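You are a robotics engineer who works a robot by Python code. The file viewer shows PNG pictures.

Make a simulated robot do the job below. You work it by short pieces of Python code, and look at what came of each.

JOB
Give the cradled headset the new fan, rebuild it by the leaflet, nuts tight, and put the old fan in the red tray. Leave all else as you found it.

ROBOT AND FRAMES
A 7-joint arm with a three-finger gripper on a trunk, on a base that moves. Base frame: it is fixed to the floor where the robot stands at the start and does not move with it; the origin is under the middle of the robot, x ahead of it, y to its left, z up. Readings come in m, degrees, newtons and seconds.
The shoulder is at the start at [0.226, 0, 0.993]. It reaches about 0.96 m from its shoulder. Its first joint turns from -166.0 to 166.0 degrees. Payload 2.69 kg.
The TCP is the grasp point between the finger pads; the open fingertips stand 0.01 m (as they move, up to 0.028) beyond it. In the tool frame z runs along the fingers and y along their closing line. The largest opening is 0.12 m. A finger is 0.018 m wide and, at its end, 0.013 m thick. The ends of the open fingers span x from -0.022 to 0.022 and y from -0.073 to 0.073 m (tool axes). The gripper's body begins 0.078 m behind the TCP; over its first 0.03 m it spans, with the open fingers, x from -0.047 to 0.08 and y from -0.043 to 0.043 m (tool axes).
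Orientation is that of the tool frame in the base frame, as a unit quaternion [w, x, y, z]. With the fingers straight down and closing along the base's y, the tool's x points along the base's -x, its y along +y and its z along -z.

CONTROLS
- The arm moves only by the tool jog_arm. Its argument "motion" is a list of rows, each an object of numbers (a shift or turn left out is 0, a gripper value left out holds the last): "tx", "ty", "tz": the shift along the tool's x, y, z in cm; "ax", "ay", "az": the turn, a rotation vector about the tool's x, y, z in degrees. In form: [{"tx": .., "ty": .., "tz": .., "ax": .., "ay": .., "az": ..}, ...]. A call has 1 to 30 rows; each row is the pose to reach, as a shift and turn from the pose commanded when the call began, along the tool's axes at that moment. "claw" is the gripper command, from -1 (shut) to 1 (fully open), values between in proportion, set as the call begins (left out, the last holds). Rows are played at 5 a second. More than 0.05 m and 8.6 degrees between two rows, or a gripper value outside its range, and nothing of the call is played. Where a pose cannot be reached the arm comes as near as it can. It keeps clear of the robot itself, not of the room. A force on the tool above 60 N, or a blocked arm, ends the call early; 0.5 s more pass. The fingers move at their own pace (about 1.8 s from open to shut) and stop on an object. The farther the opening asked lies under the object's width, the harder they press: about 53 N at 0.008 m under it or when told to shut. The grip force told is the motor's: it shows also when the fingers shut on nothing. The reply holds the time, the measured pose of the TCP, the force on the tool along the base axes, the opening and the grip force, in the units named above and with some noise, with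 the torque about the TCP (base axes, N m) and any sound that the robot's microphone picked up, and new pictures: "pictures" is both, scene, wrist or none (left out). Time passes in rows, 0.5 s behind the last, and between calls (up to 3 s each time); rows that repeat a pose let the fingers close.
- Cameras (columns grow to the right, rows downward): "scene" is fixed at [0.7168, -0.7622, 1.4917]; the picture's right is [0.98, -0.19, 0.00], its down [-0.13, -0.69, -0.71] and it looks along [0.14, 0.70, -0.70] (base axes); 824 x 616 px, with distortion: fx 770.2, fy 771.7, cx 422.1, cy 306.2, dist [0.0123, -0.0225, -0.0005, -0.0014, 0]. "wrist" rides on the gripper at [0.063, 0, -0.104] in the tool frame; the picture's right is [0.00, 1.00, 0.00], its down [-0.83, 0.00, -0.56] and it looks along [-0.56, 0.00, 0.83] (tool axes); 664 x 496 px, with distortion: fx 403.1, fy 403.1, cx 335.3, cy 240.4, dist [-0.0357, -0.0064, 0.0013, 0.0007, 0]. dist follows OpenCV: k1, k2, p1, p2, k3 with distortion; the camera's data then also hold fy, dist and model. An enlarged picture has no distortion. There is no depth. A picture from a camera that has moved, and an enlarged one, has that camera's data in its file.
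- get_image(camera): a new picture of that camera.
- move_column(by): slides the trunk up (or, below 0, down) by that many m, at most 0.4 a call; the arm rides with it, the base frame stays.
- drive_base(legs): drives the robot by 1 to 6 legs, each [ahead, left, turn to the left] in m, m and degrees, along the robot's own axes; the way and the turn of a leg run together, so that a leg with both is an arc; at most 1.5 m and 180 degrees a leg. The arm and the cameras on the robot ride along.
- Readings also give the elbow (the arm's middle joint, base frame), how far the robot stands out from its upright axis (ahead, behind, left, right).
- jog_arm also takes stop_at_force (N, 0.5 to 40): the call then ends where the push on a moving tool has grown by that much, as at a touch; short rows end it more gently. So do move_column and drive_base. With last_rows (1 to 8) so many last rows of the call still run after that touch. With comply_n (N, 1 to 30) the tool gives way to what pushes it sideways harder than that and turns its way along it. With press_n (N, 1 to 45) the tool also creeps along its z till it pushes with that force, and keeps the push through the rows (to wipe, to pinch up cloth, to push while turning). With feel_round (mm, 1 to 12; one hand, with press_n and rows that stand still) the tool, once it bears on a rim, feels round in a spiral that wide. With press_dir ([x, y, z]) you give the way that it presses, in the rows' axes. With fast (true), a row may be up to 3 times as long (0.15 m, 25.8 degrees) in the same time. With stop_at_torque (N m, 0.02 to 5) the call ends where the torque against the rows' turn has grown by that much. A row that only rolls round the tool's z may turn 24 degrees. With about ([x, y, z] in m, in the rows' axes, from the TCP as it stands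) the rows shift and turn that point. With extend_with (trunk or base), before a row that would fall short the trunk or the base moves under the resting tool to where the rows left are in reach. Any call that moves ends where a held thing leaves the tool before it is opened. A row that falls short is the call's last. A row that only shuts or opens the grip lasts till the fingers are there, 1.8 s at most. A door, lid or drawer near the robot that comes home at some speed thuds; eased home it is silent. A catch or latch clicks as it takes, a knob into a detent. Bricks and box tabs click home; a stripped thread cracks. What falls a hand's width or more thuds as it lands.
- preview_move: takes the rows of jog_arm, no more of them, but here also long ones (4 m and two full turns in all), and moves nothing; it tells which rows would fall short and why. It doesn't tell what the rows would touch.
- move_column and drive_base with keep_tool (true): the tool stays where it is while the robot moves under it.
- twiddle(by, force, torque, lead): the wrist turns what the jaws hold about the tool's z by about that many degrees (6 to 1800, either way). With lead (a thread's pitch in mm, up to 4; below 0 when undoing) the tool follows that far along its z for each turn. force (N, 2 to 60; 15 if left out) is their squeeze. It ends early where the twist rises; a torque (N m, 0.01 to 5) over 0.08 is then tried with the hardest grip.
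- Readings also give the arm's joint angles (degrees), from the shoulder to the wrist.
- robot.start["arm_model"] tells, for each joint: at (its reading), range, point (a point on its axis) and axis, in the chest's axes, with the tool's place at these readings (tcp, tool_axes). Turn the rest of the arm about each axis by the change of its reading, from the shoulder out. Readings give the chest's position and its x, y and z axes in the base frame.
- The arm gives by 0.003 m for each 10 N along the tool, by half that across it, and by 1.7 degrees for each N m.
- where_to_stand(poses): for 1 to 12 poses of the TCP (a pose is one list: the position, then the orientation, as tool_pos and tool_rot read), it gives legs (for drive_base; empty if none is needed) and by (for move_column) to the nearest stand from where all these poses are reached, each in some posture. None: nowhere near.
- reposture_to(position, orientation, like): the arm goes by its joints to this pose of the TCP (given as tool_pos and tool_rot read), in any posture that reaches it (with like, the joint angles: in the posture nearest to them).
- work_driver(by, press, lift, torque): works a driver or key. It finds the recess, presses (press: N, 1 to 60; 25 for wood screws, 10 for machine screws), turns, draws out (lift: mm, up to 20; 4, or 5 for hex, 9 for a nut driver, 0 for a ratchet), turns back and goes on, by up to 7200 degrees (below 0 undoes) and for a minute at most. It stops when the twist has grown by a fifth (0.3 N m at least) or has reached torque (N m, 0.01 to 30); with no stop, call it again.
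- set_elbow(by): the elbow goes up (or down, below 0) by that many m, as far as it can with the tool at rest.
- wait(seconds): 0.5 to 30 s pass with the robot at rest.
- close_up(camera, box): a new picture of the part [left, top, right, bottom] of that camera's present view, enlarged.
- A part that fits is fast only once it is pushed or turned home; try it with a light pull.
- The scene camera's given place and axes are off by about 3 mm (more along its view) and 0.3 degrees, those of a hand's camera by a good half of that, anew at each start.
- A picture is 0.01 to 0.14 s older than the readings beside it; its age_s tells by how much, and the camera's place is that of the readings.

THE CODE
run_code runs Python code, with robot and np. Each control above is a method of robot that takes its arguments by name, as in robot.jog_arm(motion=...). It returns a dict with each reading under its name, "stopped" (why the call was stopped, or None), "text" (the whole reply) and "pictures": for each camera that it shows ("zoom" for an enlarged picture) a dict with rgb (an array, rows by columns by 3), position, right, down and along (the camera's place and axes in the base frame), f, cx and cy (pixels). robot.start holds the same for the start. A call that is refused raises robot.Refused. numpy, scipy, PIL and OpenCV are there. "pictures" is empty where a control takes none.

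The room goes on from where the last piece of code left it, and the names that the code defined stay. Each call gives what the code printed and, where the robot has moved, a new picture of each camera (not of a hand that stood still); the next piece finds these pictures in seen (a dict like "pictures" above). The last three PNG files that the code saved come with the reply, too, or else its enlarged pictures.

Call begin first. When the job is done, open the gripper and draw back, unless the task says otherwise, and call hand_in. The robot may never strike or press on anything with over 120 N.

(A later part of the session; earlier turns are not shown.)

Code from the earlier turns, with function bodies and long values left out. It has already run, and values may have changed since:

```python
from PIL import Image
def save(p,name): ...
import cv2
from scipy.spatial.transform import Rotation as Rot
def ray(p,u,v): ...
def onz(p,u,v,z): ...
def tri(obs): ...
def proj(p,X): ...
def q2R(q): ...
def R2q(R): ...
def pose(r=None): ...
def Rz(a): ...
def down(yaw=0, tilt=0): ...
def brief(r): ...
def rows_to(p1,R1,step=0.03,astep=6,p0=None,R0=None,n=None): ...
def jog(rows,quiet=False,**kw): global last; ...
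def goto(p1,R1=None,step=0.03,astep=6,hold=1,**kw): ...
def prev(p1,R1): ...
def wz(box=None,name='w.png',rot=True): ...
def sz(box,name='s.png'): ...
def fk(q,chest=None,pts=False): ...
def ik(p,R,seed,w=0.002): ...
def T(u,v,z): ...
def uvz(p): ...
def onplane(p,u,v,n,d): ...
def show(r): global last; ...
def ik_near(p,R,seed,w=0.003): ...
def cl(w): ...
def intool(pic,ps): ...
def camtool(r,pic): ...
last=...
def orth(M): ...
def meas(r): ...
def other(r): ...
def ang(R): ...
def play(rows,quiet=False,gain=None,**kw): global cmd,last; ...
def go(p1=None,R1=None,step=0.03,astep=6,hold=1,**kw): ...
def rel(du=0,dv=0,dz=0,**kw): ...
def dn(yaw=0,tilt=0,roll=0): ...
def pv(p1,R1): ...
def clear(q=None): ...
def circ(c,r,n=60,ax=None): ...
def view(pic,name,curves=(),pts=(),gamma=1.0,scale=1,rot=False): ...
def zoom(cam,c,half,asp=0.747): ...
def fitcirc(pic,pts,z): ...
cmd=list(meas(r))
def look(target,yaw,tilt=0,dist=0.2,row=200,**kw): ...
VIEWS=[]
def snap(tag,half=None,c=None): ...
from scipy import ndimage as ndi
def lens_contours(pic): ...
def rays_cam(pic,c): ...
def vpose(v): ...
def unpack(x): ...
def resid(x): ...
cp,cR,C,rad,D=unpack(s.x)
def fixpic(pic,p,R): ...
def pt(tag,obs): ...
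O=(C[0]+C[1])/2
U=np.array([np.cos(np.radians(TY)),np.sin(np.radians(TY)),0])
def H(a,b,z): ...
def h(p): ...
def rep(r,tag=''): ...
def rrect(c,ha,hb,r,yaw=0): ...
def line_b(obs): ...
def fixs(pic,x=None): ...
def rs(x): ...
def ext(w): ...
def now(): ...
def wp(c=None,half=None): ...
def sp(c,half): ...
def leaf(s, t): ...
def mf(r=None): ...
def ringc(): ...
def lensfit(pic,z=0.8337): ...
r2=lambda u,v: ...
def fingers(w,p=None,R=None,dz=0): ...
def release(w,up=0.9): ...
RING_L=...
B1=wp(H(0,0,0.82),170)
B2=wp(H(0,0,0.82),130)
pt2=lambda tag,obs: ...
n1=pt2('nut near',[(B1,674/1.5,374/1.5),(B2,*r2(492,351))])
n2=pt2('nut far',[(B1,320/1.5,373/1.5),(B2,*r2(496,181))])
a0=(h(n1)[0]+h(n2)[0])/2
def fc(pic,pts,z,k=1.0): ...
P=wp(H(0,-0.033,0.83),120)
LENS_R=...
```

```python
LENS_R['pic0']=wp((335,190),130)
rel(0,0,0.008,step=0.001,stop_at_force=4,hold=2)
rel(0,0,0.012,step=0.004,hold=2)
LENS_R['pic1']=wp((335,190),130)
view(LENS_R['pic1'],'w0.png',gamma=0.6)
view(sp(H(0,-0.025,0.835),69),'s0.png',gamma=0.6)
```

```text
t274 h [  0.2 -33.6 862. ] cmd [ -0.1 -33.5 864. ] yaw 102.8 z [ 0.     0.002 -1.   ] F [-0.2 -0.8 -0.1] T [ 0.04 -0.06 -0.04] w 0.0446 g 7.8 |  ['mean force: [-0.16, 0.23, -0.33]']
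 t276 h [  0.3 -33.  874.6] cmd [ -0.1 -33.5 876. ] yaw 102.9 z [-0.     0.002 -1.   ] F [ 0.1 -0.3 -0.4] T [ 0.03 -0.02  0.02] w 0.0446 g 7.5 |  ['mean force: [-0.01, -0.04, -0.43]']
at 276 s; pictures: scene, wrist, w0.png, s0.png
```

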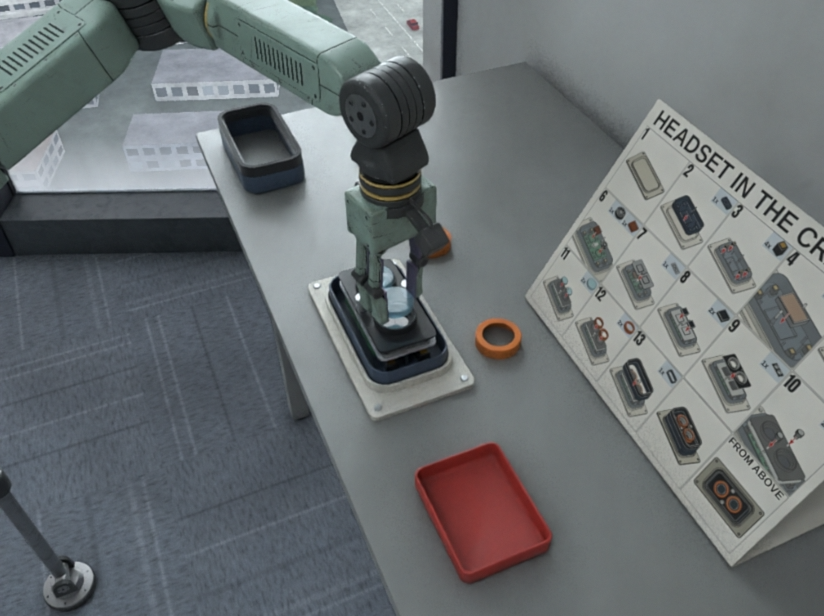

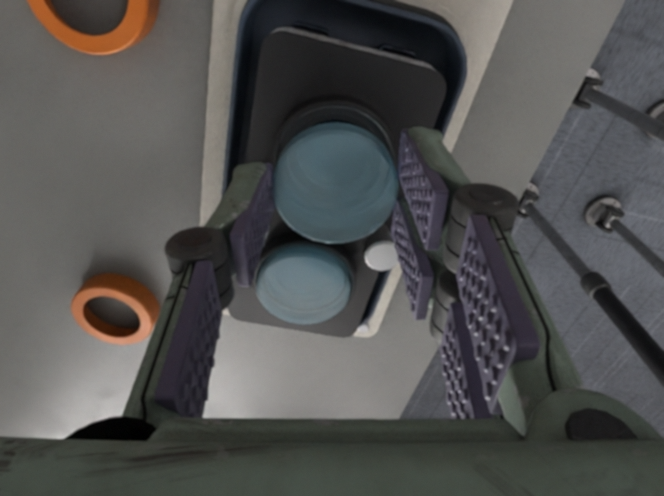

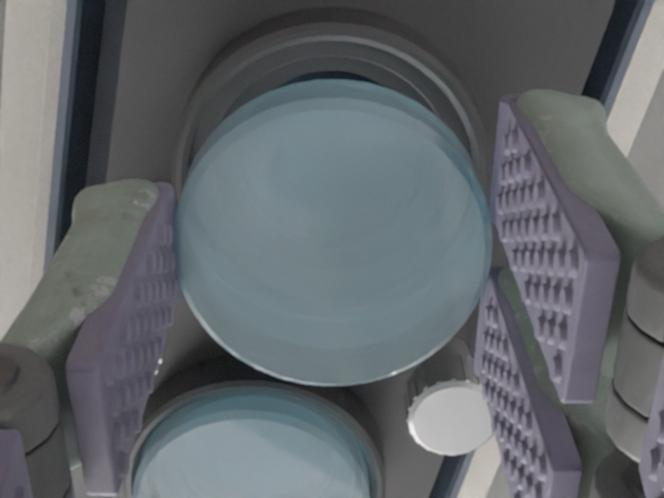

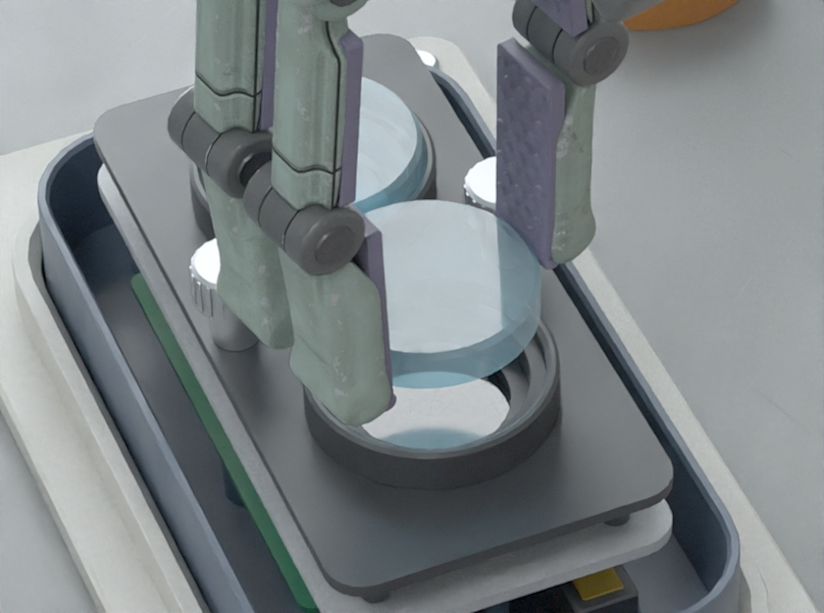

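```python
rel(0,0,0.02,step=0.01,hold=0,quiet=True)
go(H(0.125,0.0,0.896),dn(103),step=0.02,quiet=True)
go(H(0.125,0.0,0.80),dn(103),step=0.015,hold=2)
rel(0,0,-0.014,step=0.0007,stop_at_force=1.5,hold=0)
LENS_R['put']=(cmd[0].copy(),cmd[1].copy())
view(sp(H(0.125,0.0,0.775),69),'s1.png',gamma=0.6)
release(0.058)
go(H(0.0,0.0325,0.90),dn(77),astep=8,claw=cl(0.06),hold=1,quiet=True)
go(H(0.0,0.0325,0.872),dn(77),hold=3)
P=wp(H(0,0.033,0.83),120);view(P,'w0.png',gamma=0.6,curves=[circ(H(0.0,0.0325,0.8325),0.0228)])
go(H(0.0,0.0325,0.8558),dn(77),step=0.003,stop_at_force=3,hold=2)
if not last['stopped']:
    play([{}]*6,claw=cl(0.0432))
    LENS_L=dict(cmd=(cmd[0].copy(),cmd[1].copy()),meas=meas(last),w=last['width'])
view(sp(H(0,0.025,0.83),69),'s0.png',gamma=0.6)
```

```text
t280 h [126.7   0.5 801. ] cmd [125.3   0.1 800.2] yaw 102.9 z [-0.     0.003 -1.   ] F [-0.2  0.4 -0.2] T [-0.02  0.   -0.02] w 0.0446 g 7.8 |  ['mean force: [0.01, 0.1, -0.09]']
 t284 h [125.4   0.2 793.1] cmd [125.4   0.2 793.1] yaw 102.9 z [-0.     0.003 -1.   ] F [-0.1 -0.6  0.7] T [-0.01  0.01  0.03] w 0.0446 g 7.9 | stopped in row 13: the force on the tool changed by as much as was ask []
 t289 h [  1.   30.8 871.4] cmd [  0.2  32.2 871.9] yaw 77.3 z [ 0.  0. -1.] F [-0.2 -0.2  0. ] T [-0.03 -0.02  0.02] w 0.0595 g 0.0 |  ['mean force: [0.03, 0.27, -0.71]']
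 t291 h [  0.   32.  855.6] cmd [  0.   32.4 855.8] yaw 77.4 z [ 0.001  0.    -1.   ] F [ 0.6 -0.  -0.2] T [0.02 0.01 0.01] w 0.0595 g 0.1 |  ['mean force: [-0.02, 0.56, -0.32]']
 t292 h [ -0.4  32.3 855.2] cmd [ -0.1  32.4 855.6] yaw 77.0 z [ 0.001  0.001 -1.   ] F [ 0.3 -0.9  0.7] T [0.01 0.02 0.  ] w 0.0452 g 6.4 |  ['mean force: [0.35, 0.04, 0.05]']
at 293 s; pictures: scene, wrist, s1.png, w0.png, s0.png
```

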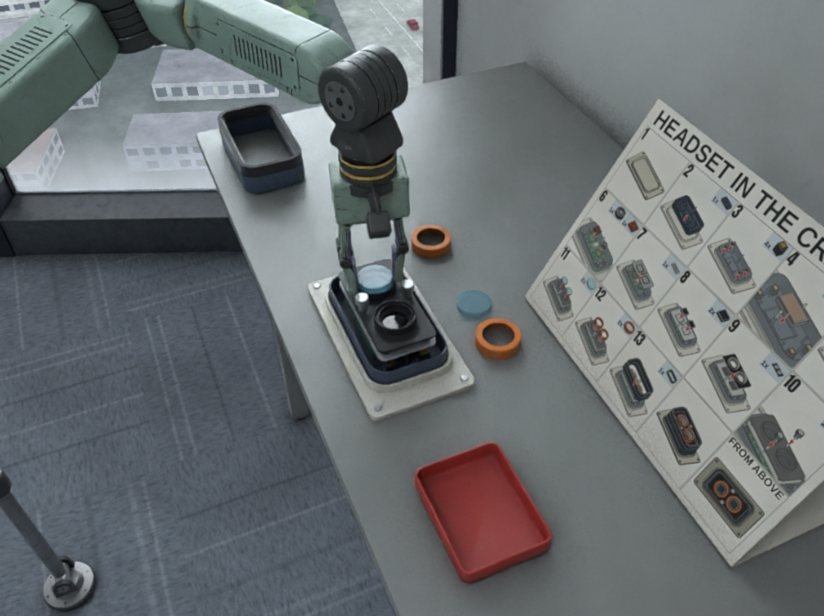

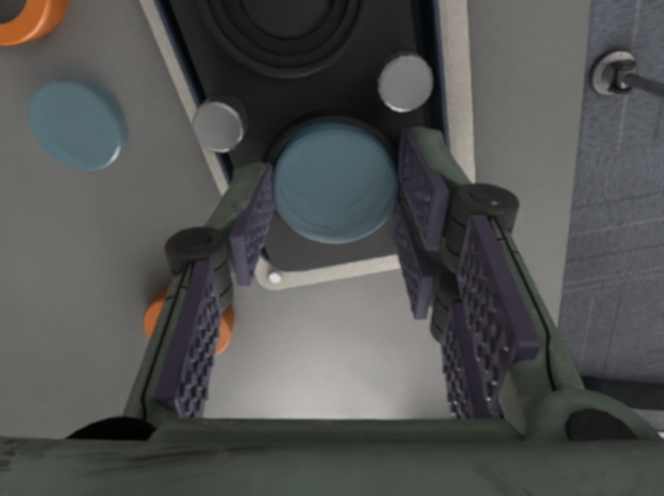

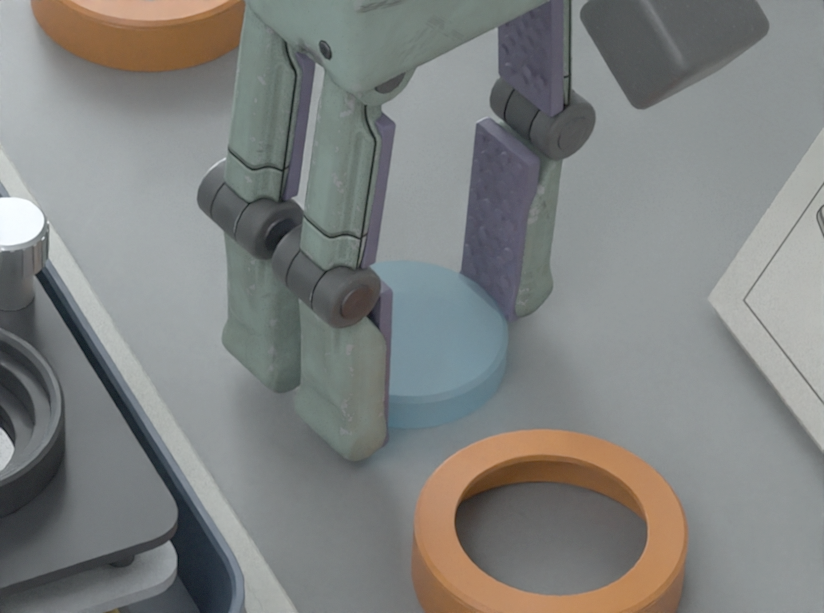

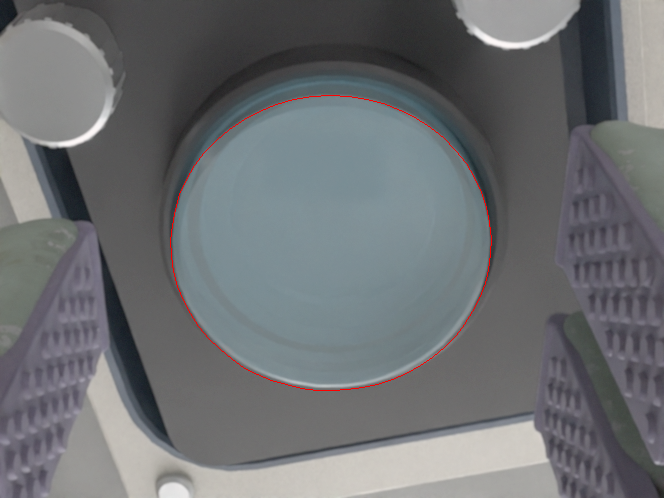

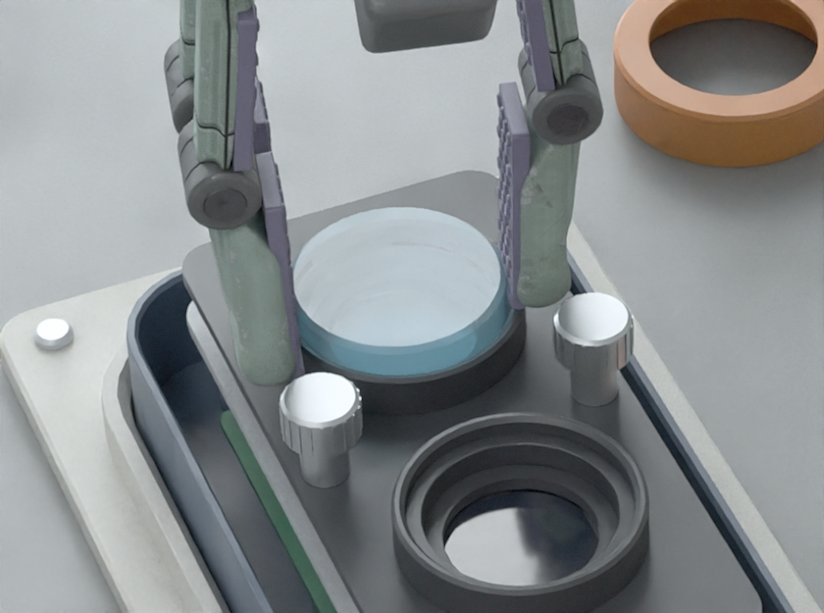

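```python
LENS_L['pic0']=wp((335,190),130)
rel(0,0,0.008,step=0.001,stop_at_force=4,hold=2)
rel(0,0,0.032,step=0.006,hold=1)
go(H(0.125,0.07,0.896),dn(77),step=0.02,quiet=True)
go(H(0.125,0.07,0.799),dn(77),step=0.015,hold=2)
rel(0,0,-0.012,step=0.0007,stop_at_force=1.5,hold=0)
LENS_L['put']=(cmd[0].copy(),cmd[1].copy())
release(0.058)
go(H(-0.03,-0.0005,0.90),dn(90),astep=8,claw=cl(0.03),hold=1,quiet=True)
go(H(-0.03,-0.0005,0.878),dn(90),hold=3)
N0=wp(H(-0.03,0,0.83),70);view(N0,'w0.png',gamma=0.7,curves=[circ(H(-0.0298,-0.0005,0.8372),0.0083),circ(H(-0.0298,-0.0005,0.8175),0.005)])
```

```text
t295 h [ -0.8  31.7 863.8] cmd [ -0.1  32.4 863.6] yaw 77.0 z [ 0.     0.001 -1.   ] F [-0.1  0.2  0. ] T [ 0.02 -0.    0.  ] w 0.0452 g 5.8 |  ['mean force: [0.07, 0.05, 0.15]']
 t296 h [ -1.2  32.5 895.2] cmd [ -0.1  32.4 895.6] yaw 77.0 z [-0.001 -0.001 -1.   ] F [ 0.4 -0.4  1.1] T [0. 0. 0.] w 0.0452 g 5.6 |  []
 t300 h [124.2  70.5 800.2] cmd [124.8  70.1 799.2] yaw 77.0 z [ 0.001  0.001 -1.   ] F [ 0.3 -0.2  0. ] T [-0.03  0.03  0.01] w 0.0452 g 6.0 |  ['mean force: [0.18, 0.32, -0.37]']
 t303 h [124.4  69.6 791.9] cmd [124.4  69.6 791.9] yaw 77.0 z [-0.     0.001 -1.   ] F [0.  0.  0.5] T [-0.    0.04  0.01] w 0.0452 g 5.6 | stopped in row 12: the force on the tool changed by as much as was ask []
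 t309 h [-28.8   0.1 878.9] cmd [-29.8  -0.4 878.2] yaw 90.0 z [-0.002 -0.006 -1.   ] F [-0.2 -0.5 -0.1] T [ 0.02  0.01 -0.02] w 0.0296 g 0.1 |  ['mean force: [-0.1, -0.07, -0.27]']
at 309 s; pictures: scene, wrist, w0.png
```

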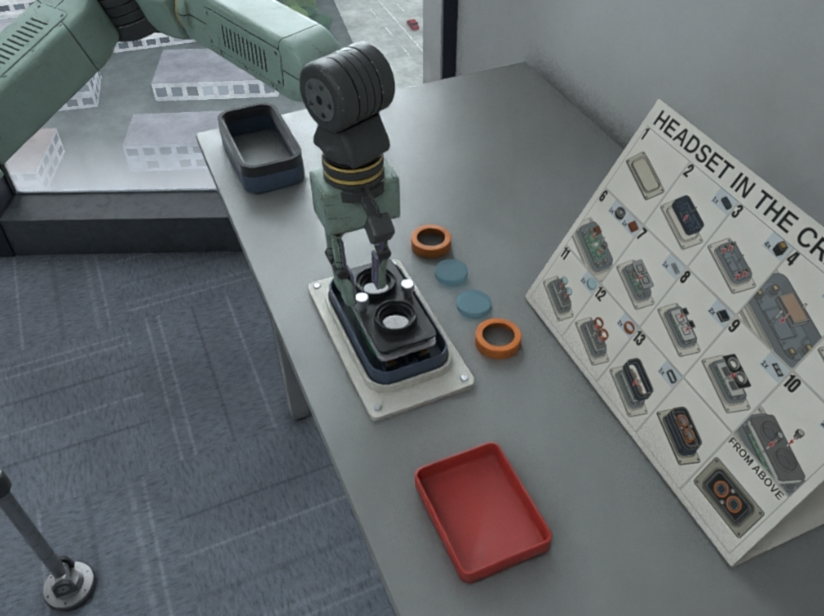

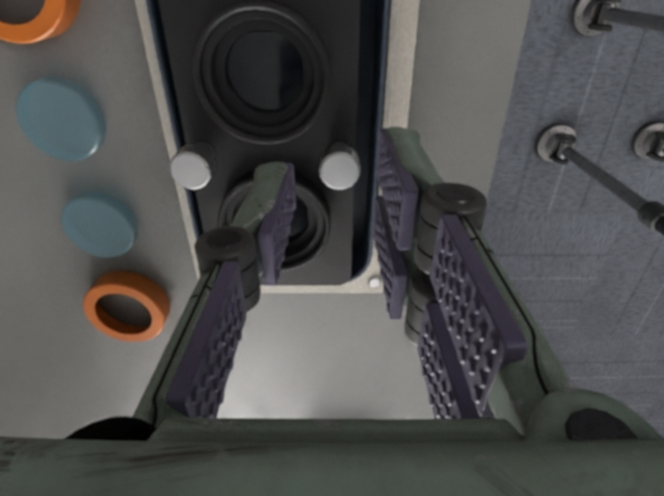

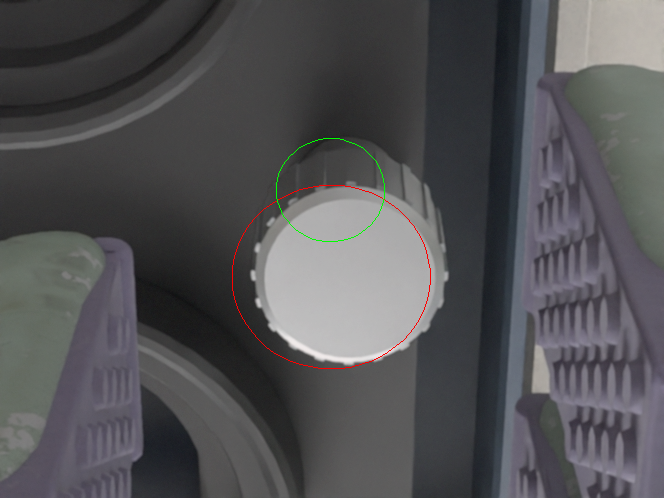

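```python
Xn=onz(N0,347.5,278.5,0.8375);print(h(Xn)*1000)
d=Xn-now()[0];d[2]=0;print(uvz(d)*1000)
rel(uvz(d)[0]+0.0004,uvz(d)[1],-0.008,hold=3)
N1=wp(H(-0.03,0,0.83),70);p,R=now();c=p+R@np.array([0,0.0004,(p[2]-0.8375)])
view(N1,'w0.png',gamma=0.7,curves=[circ(c,0.0072)])
```

```text
[-31.1518  -0.7593 837.5   ]
[-1.8923 -0.6004  0.    ]
 t310 h [-31.2  -1.1 870.7] cmd [-31.2  -1.  870.2] yaw 90.0 z [-0.001 -0.006 -1.   ] F [-1.  -0.6 -0.4] T [-0.05 -0.03 -0.03] w 0.0296 g 0.0 |  ['mean force: [-0.35, -0.07, 0.0]']
at 310 s; pictures: scene, wrist, w0.png
```

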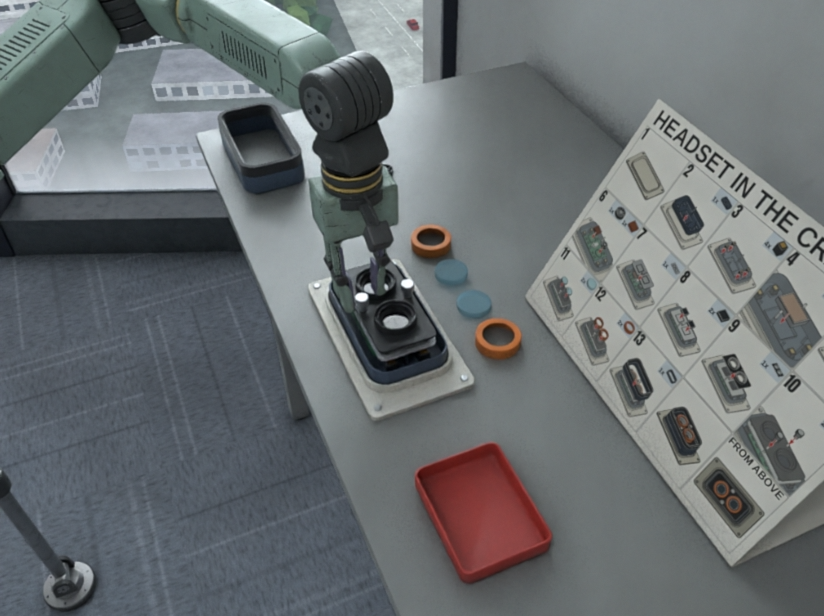

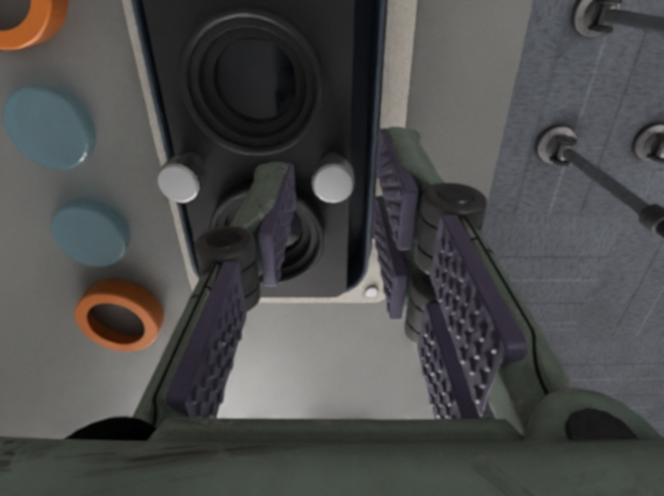

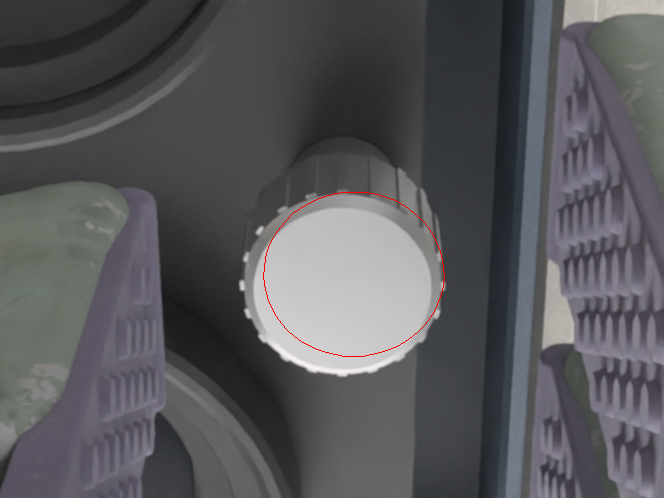

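```python
BOX=[265,130,405,235]
def zb(box=None):
    p,R=now();return fixpic(robot.close_up(camera='wrist',box=box or BOX)['pictures']['zoom'],p,R)
def gray(p): return cv2.cvtColor(np.asarray(p['rgb']),cv2.COLOR_RGB2GRAY).astype(np.float32)
def match(g,tm):
    r=cv2.matchTemplate(g,tm,cv2.TM_CCOEFF_NORMED);y,x=np.unravel_index(r.argmax(),r.shape)
    def sub(a,b,c): return 0.5*(a-c)/(a-2*b+c)
    return np.array([x+sub(*r[y,x-1:x+2]),y+sub(*r[y-1:y+2,x])]),r.max()
z0=zb();c0=proj(z0,onz(N1,342.5,289,0.8375))[0];print(c0)
x0,y0=int(c0[0])-90,int(c0[1])-85
tm=gray(z0)[y0:y0+170,x0:x0+180]
base=np.array(last['tool_pos']);cb=cmd[0].copy();fb=fk(last['joint angles'])[0];camb=np.array(last['pictures']['wrist']['position'])
for mv in [(0,0),(0.0005,0),(0.0005,0),(0,0),(0,0.0005),(0,0.0005),(-0.001,0),(0,-0.001),(0.002,0.002),(-0.002,-0.002),(0,0)]:
    rel(mv[0],mv[1],0,hold=3,quiet=True)
    z=zb();m,sc=match(gray(z),tm);dpx=m-[x0,y0]
    dv=-(onz(z0,*(c0+dpx),0.8375)-onz(z0,*c0,0.8375))
    print('cmd',(uvz(cmd[0]-cb)*1000).round(2),'vis',(uvz(dv)*1000).round(2)[:2],'tool',(uvz(last['tool_pos']-base)*1000).round(1),'cam',(uvz(last['pictures']['wrist']['position']-camb)*1000).round(1),'fk',(uvz(fk(last['joint angles'])[0]-fb)*1000).round(1),last['chest position'])
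```

```text
[323.4106 257.8791]
cmd [0. 0. 0.] vis [0.06 0.08] tool [0.1 0.1 0.1] cam [0.  0.  0.1] fk [0. 0. 0.] [0.2075, -0.0769, 1.0025]
cmd [0.5 0.  0. ] vis [0.45 0.96] tool [0.9 1.  0.2] cam [2.5 0.4 0.7] fk [ 0.2  0.8 -0. ] [0.2075, -0.0769, 1.0025]
cmd [1. 0. 0.] vis [0.43 0.95] tool [0.9 0.9 0.2] cam [2.5 0.4 0.7] fk [ 0.2  0.8 -0. ] [0.2075, -0.0769, 1.0025]
cmd [1. 0. 0.] vis [0.44 0.96] tool [0.9 0.9 0.2] cam [2.5 0.4 0.7] fk [ 0.2  0.8 -0. ] [0.2075, -0.0769, 1.0025]
cmd [1.  0.5 0. ] vis [0.43 0.96] tool [0.9 0.9 0.2] cam [2.5 0.4 0.7] fk [ 0.2  0.8 -0. ] [0.2075, -0.0769, 1.0025]
cmd [1. 1. 0.] vis [0.83 1.86] tool [ 0.3  0.3 -0.5] cam [2.9 1.1 0.8] fk [1.1 1.7 0.2] [0.2075, -0.0769, 1.0025]
cmd [0. 1. 0.] vis [-0.63  2.38] tool [-0.1  1.8 -0.2] cam [1.2 2.9 1.5] fk [-0.8  2.2  0.1] [0.2075, -0.0769, 1.0025]
cmd [ 0. -0.  0.] vis [-1.01  1.48] tool [-1.6  0.7  0.5] cam [0.7 1.9 0.6] fk [-1.   1.5  0.1] [0.2075, -0.0769, 1.0025]
cmd [2. 2. 0.] vis [0.7  2.91] tool [ 0.3  1.6 -1.3] cam [2.9 2.  0.1] fk [ 1.3  3.3 -0. ] [0.2075, -0.0769, 1.0025]
cmd [ 0. -0.  0.] vis [-1.06  1.54] tool [-2.2  1.1  0.1] cam [0.9 1.1 0.8] fk [-1.1  1.5  0.1] [0.2074, -0.0769, 1.0025]
cmd [ 0. -0.  0.] vis [-1.02  1.54] tool [-2.1  1.2  0.1] cam [1.  1.1 0.8] fk [-1.   1.5  0.1] [0.2075, -0.0769, 1.0025]
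at 320 s; pictures: scene, wrist, 412_zoom.png, 414_zoom.png, 416_zoom.png
```

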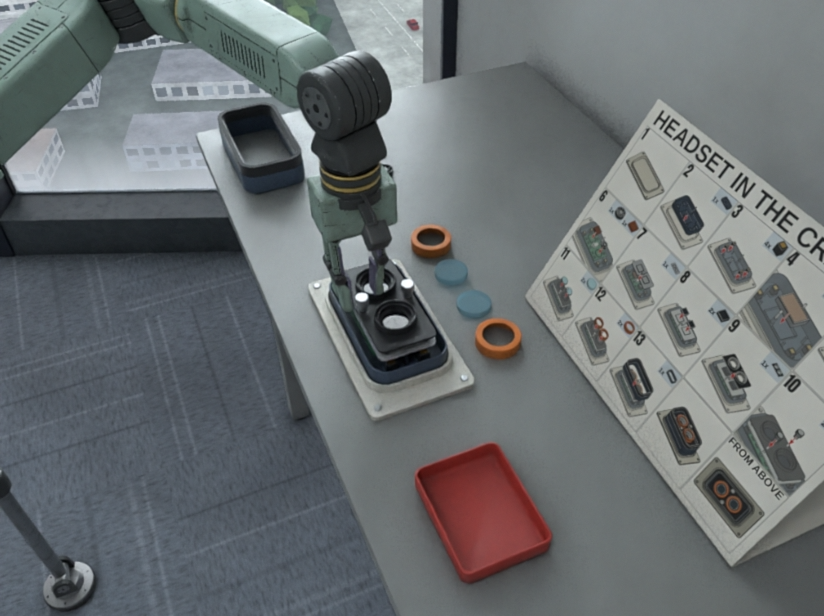

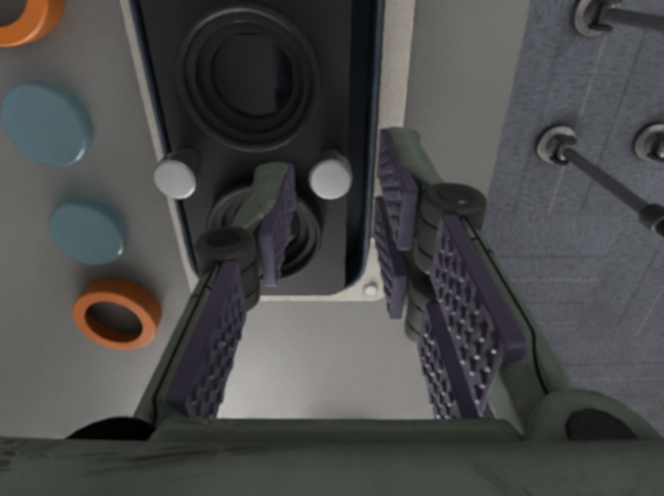

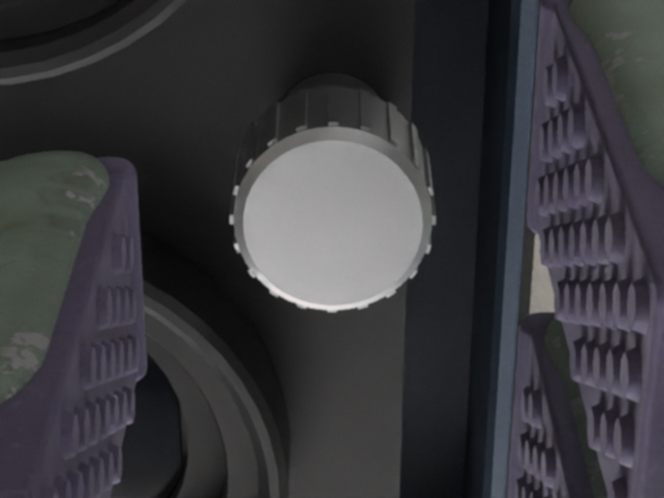

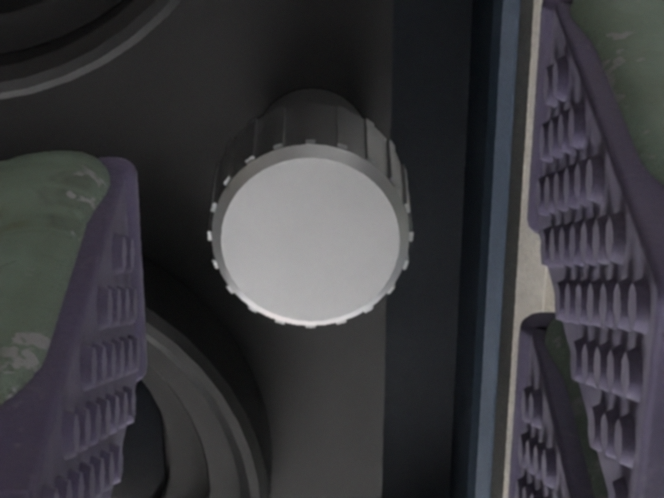

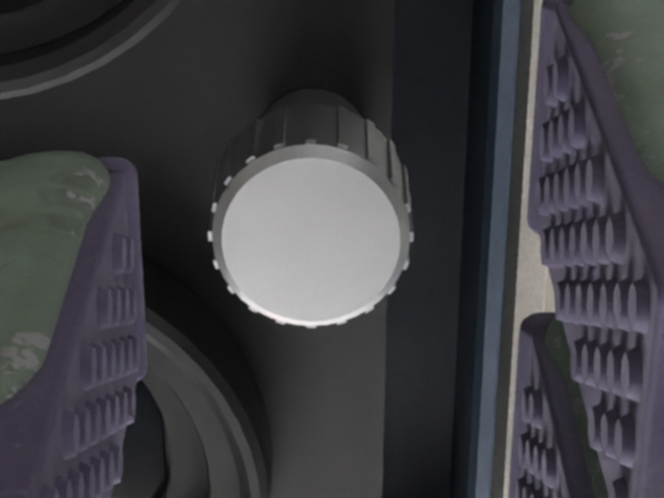

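```python
for i,v in enumerate(VIEWS):
    p,R=vpose(v);p=p+D[i,:3]/1000;R=Rot.from_rotvec(D[i,3:],degrees=True).as_matrix()@R
    fp,fR=v['fk']
    print(v['tag'],(uvz(fp-p)*1000).round(2),uvz(Rot.from_matrix(orth(fR)@R.T).as_rotvec(degrees=True)).round(2),'meas',(uvz(v['meas'][0]-p)*1000).round(2),'cmd',(uvz(v['cmd'][0]-p)*1000).round(2))
print(last['chest axes'],last['chest position'])
```

```text
a [-2.27 -0.81 -0.31] [-0.   -0.07 -0.14] meas [0.15 0.94 0.07] cmd [ 1.39 -0.53  0.55]
b [-1.94 -0.36 -0.2 ] [-0.02 -0.02  0.13] meas [-0.22  0.24  0.23] cmd [ 0.17 -0.8   0.02]
c [-2.1  -0.77 -0.62] [ 0.04  0.07 -0.04] meas [-0.17 -0.57 -1.04] cmd [ 0.85 -0.1  -0.06]
0_15 [ 0.53  0.63 -0.46] [0.04 0.14 0.08] meas [ 0.39  0.46 -0.25] cmd [ 0.5   0.76 -0.08]
45_0 [-0.34  0.54  0.37] [ 0.06 -0.09 -0.05] meas [-0.69 -0.12  0.09] cmd [ 0.1   0.08 -0.08]
90_0 [-0.58  0.29 -0.49] [ 0.13  0.01 -0.07] meas [-0.61 -0.04  0.11] cmd [-0.4  -0.11 -0.36]
90_-10 [-0.42  1.01  0.04] [-0.1   0.04 -0.05] meas [-0.39  0.43  0.86] cmd [ 0.45 -0.31 -0.46]
135_10 [-0.41  0.5   0.44] [-0.04 -0.06 -0.  ] meas [ 0.01 -0.14 -0.25] cmd [ 0.44 -0.54 -0.32]
180_0 [-0.71  0.11 -0.31] [-0.02 -0.01  0.09] meas [ 0.12 -0.12 -0.69] cmd [-0.5  -0.59  0.21]
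180_20 [ 0.04 -1.31 -0.08] [0.   0.02 0.05] meas [-0.5  -0.22  0.47] cmd [-0.23  0.16  0.08]
225_0 [-0.33 -1.65 -0.24] [-0.12 -0.05 -0.04] meas [0.45 0.4  0.14] cmd [-0.58  0.32 -0.21]
270_0 [0.41 0.09 0.28] [ 0.04  0.1  -0.01] meas [ 0.14  0.11 -0.24] cmd [-0.39 -0.1   0.59]
270_15 [0.43 0.19 0.26] [-0.06  0.08 -0.04] meas [-0.46  0.03  0.26] cmd [-0.01  0.37  0.35]
[[0.9764, 0.216, 0.0], [-0.216, 0.9764, 0.0], [0.0, 0.0, 1.0]] [0.2075, -0.0769, 1.0025]
at 320 s; pictures: none, as the robot has not moved
```

```python
def tpic(pic):  # picture in tool frame
    return fixpic(pic,np.zeros(3),np.eye(3))
def nutfind(depth,box=None,show=None):
    # circle search for the nut head's top; depth = tool z of the top
    z=tpic(robot.close_up(camera='wrist',box=box or BOX)['pictures']['zoom'])
    g=ndi.gaussian_filter(gray(z),1.5)
    t=np.linspace(0,2*np.pi,48,endpoint=False)
    def score(x,y):
        out=0
        P0=np.c_[x+0.0066*np.cos(t),y+0.0066*np.sin(t),np.full(48,depth)];P1=np.c_[x+0.0087*np.cos(t),y+0.0087*np.sin(t),np.full(48,depth+0.0006)]
        Pm=np.c_[x+0.0076*np.cos(t),y+0.0076*np.sin(t),np.full(48,depth+0.0006)]
        a,b,m=[ndi.map_coordinates(g,proj(z,P)[:,::-1].T,order=1,mode='nearest') for P in (P0,P1,Pm)]
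        return np.mean(np.log((a+10)/(b+10)))+0.5*np.mean(np.log((m+10)/(b+10)))-np.std(np.log(a+10))
    best=max((score(x,y),x,y) for x in np.arange(-0.005,0.0051,0.0005) for y in np.arange(-0.005,0.0051,0.0005))
    best=max((score(x,y),x,y) for x in best[1]+np.arange(-0.0005,0.00051,0.0001) for y in best[2]+np.arange(-0.0005,0.00051,0.0001))
    if show: view(z,show,gamma=0.7,curves=[np.c_[best[1]+0.0072*np.cos(t),best[2]+0.0072*np.sin(t),np.full(48,depth)]])
    return np.array(best[1:])
def toolmove(dx,dy,dz=0,**kw):
    d=cmd[1]@np.array([dx,dy,0]);d[2]=0
    kw.setdefault('gain',0);kw.setdefault('hold',3)
    return go(cmd[0]+d+[0,0,-dz],**kw)
def centre_nut(ztop,want=(0,0.0004),tol=0.0005,n=6):
    for i in range(n):
        e=nutfind(now()[0][2]-ztop,show='w0.png')-want;print('  err',(e*1000).round(2))
        if np.linalg.norm(e)<tol: return True
        toolmove(*(e*0.85),quiet=True)
    return False
centre_nut(0.8375)
go(cmd[0]*[1,1,0]+[0,0,0.857],step=0.002,stop_at_force=3,hold=2,gain=0)
centre_nut(0.8375)
view(sp(H(-0.02,0,0.83),69),'s0.png',gamma=0.6)
```

```text
err [ 0.2 -2. ]
  err [-0.5 -0.2]
  err [-0.5 -0.2]
  err [0.5 0.2]
  err [0.7 0.2]
  err [-0.4 -0.2]
 t326 h [-29.4  -1.5 858.4] cmd [-29.5  -1.3 857. ] yaw 90.0 z [-0.002 -0.005 -1.   ] F [-0.  -0.1 -0.2] T [ 0.02 -0.02 -0.01] w 0.0296 g 0.0 |  ['mean force: [0.09, -0.32, -0.33]']
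  err [-0.6 -0.4]
  err [ 0.1 -0.1]
at 327 s; pictures: scene, wrist, w0.png, s0.png
```

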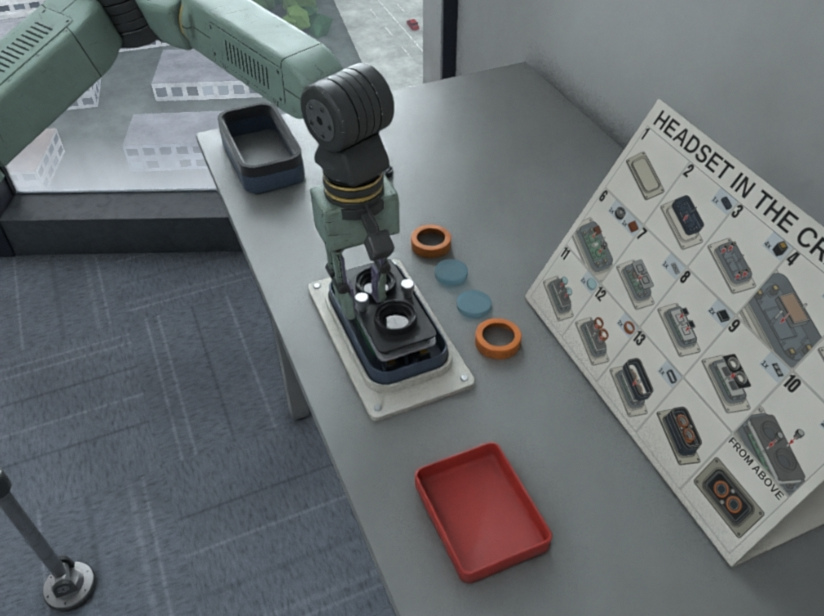

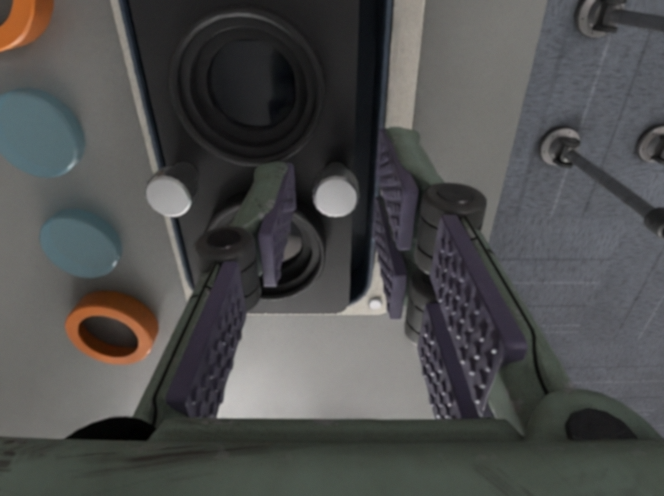

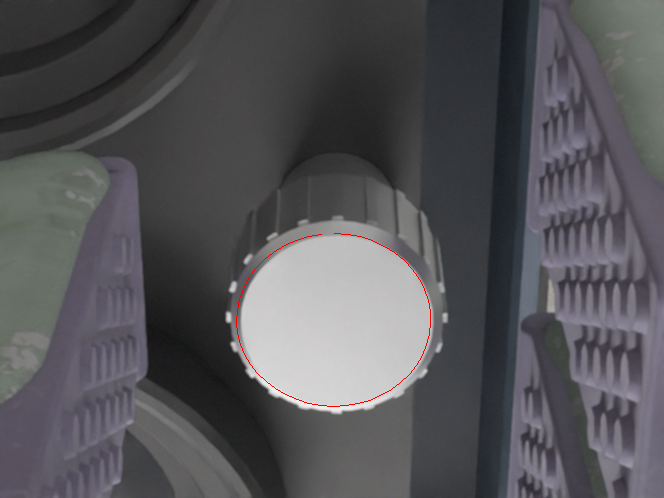

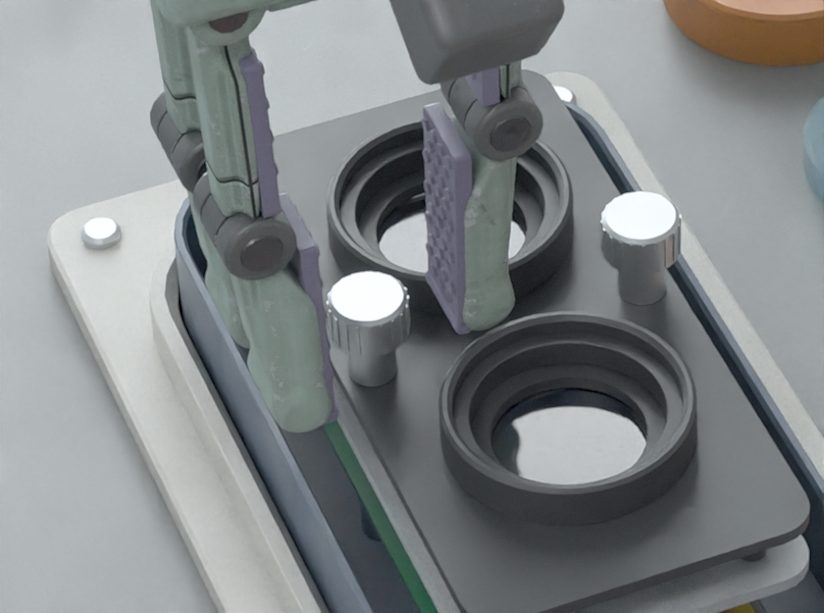

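```python
play([{}]*6,claw=cl(0.010))
NUT_TOP0=zb()
for i in range(8):
    play([dict(az=-2.5)]*4,quiet=True,gain=0)
    print(i,'yaw %.1f'%ang(meas(last)[1]),'F',mf().round(1),uvz(last['wrist_torque']).round(2),last['width'],last['grip_force'],other(last)[1:],last['stopped'])
view(zb(),'w0.png',gamma=0.7)
```

```text
t329 h [-29.1  -1.  857.4] cmd [-29.2  -0.9 857.1] yaw 90.0 z [-0.001 -0.005 -1.   ] F [0.4 0.6 0. ] T [ 0.01 -0.02  0.03] w 0.0152 g 24.0 |  ['mean force: [-0.34, 0.08, -0.08]']
0 yaw 92.4 F [0.2 0.9 0. ] [-0.01 -0.04 -0.04] 0.0147 23.5 [] None
1 yaw 95.0 F [ 0.   0.4 -0.2] [ 0.07 -0.02 -0.02] 0.0147 22.8 [] None
2 yaw 97.5 F [-2.3  1.3  0.4] [ 0.03  0.07 -0.02] 0.0147 22.6 [] None
3 yaw 99.9 F [-0.4 -0.   0.2] [ 0.01 -0.    0.  ] 0.0147 21.7 [] None
4 yaw 102.4 F [0.1 0.6 0.1] [ 0.01 -0.02 -0.03] 0.0145 22.3 [] None
5 yaw 105.0 F [-1.9  3.3  0.8] [ 0.09  0.02 -0.02] 0.0145 22.2 [] None
6 yaw 107.5 F [0.8 2.5 0.7] [ 0.09 -0.08 -0.05] 0.0145 22.1 [] None
7 yaw 110.1 F [0.8 2.9 0.7] [ 0.04 -0.01  0.  ] 0.0145 21.3 [] None
at 336 s; pictures: scene, wrist, w0.png
```

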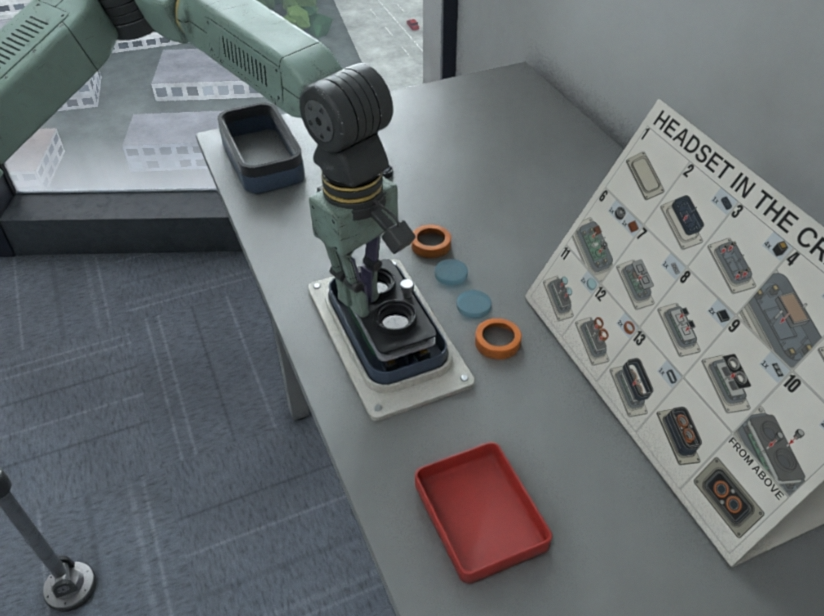

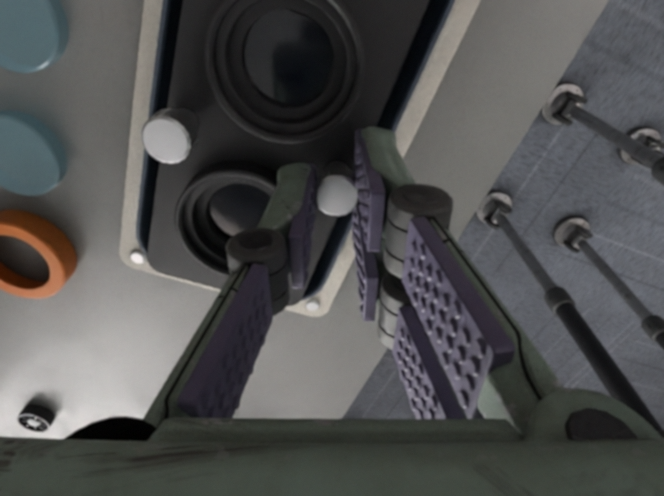

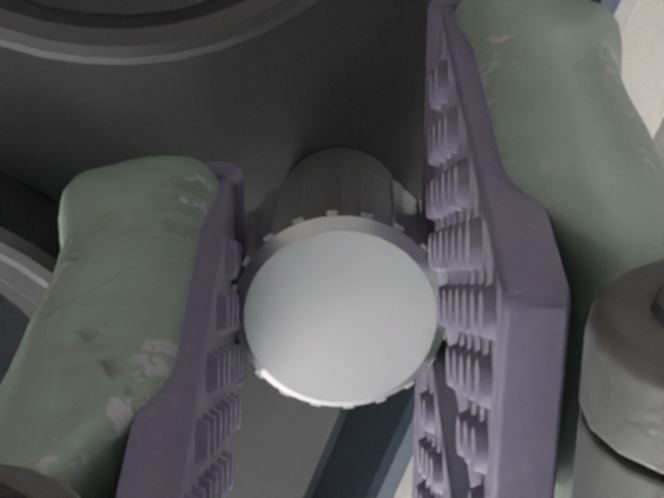

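```python
za=zb()
play([dict(az=-8)]*3,quiet=True,gain=0)
zc=zb()
Image.fromarray(np.vstack([np.asarray(z['rgb'])[140:420,200:480] for z in (NUT_TOP0,za,zc)]).transpose(1,0,2).copy()).save('w0.png')
S_NUT0=sp(H(0,0,0.83),69)
def tw(**kw):
    global last,cmd
    r=robot.twiddle(**kw);last=r;cmd=list(meas(r));rep(r);print(r['joint angles']);return r
r=tw(by=-360,lead=-0.8,force=20)
view(sp(H(0,0,0.83),69),'s0.png',gamma=0.6)
```

```text
t369 h [-29.9  -0.3 858.1] cmd [-29.9  -0.3 858.1] yaw 118.1 z [-0.007 -0.01  -1.   ] F [0.  0.6 0.1] T [ 0.01 -0.   -0.01] w 0.022 g 0.1 |  ['mean force: [0.02, 0.08, 0.05]', 'fingers rolled: -360.0', 'strokes: 4']
[-40.0, 106.0, 87.7, 109.0, 73.5, 86.6, -7.2]
at 369 s; pictures: scene, wrist, w0.png, s0.png
```

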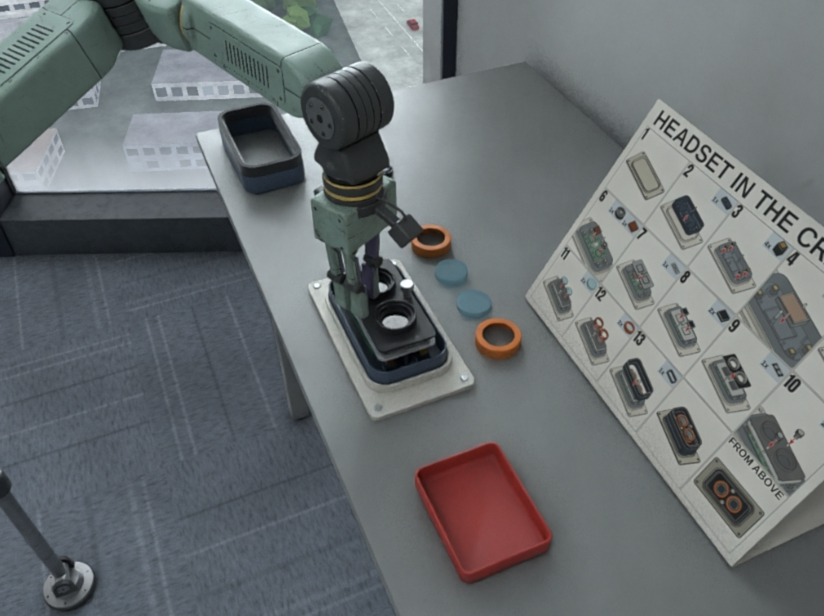

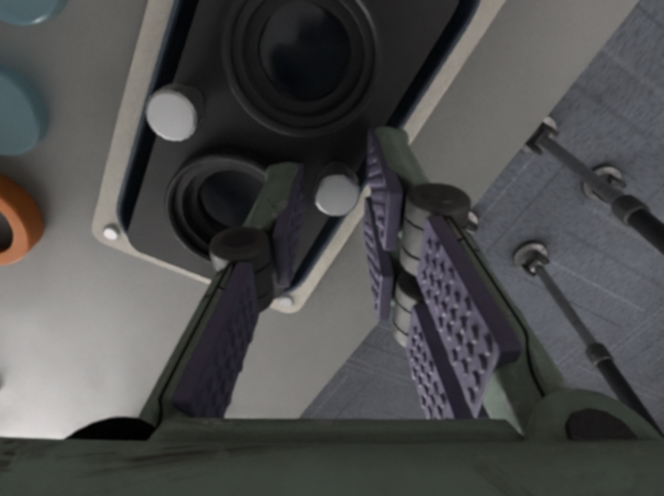

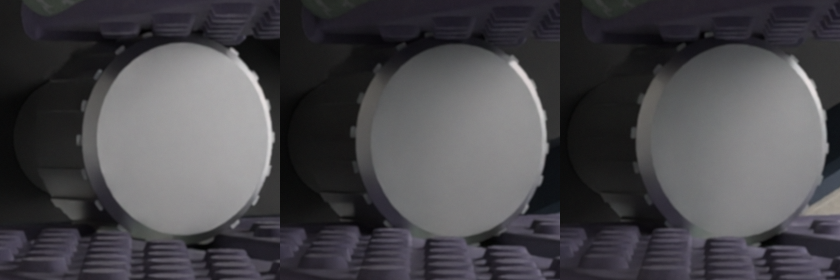

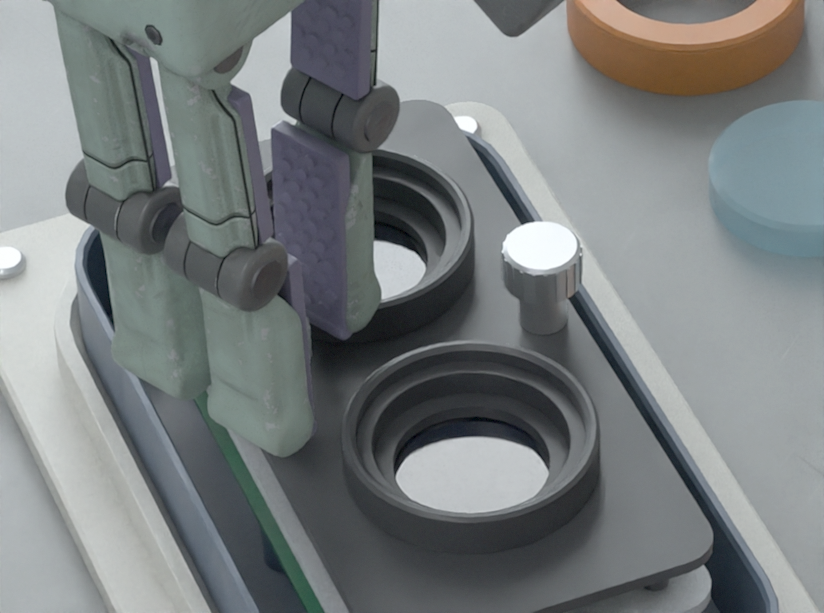

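```python
go(cmd[0],dn(75),astep=8,hold=2)
def nutheights(name='s0.png'):
    z=sp(H(0,0,0.83),69)
    view(z,name,gamma=0.7,scale=1.3,curves=[circ(H(-0.0298,-0.0005,0.8375),0.0072),circ(H(0.0298,-0.0005,0.8375),0.0072)])
    return z
z=nutheights()
print(nutfind(now()[0][2]-0.8385,show='w0.png')*1000)
```

```text
t371 h [-29.5   0.9 858.2] cmd [-29.8  -0.  858.1] yaw 75.4 z [-0.001 -0.004 -1.   ] F [ 0.9 -0.8 -0.4] T [ 0.03  0.01 -0.04] w 0.022 g 0.1 |  ['mean force: [0.06, 0.53, 0.08]']
[1.1 1.1]
at 371 s; pictures: scene, wrist, s0.png, w0.png
```

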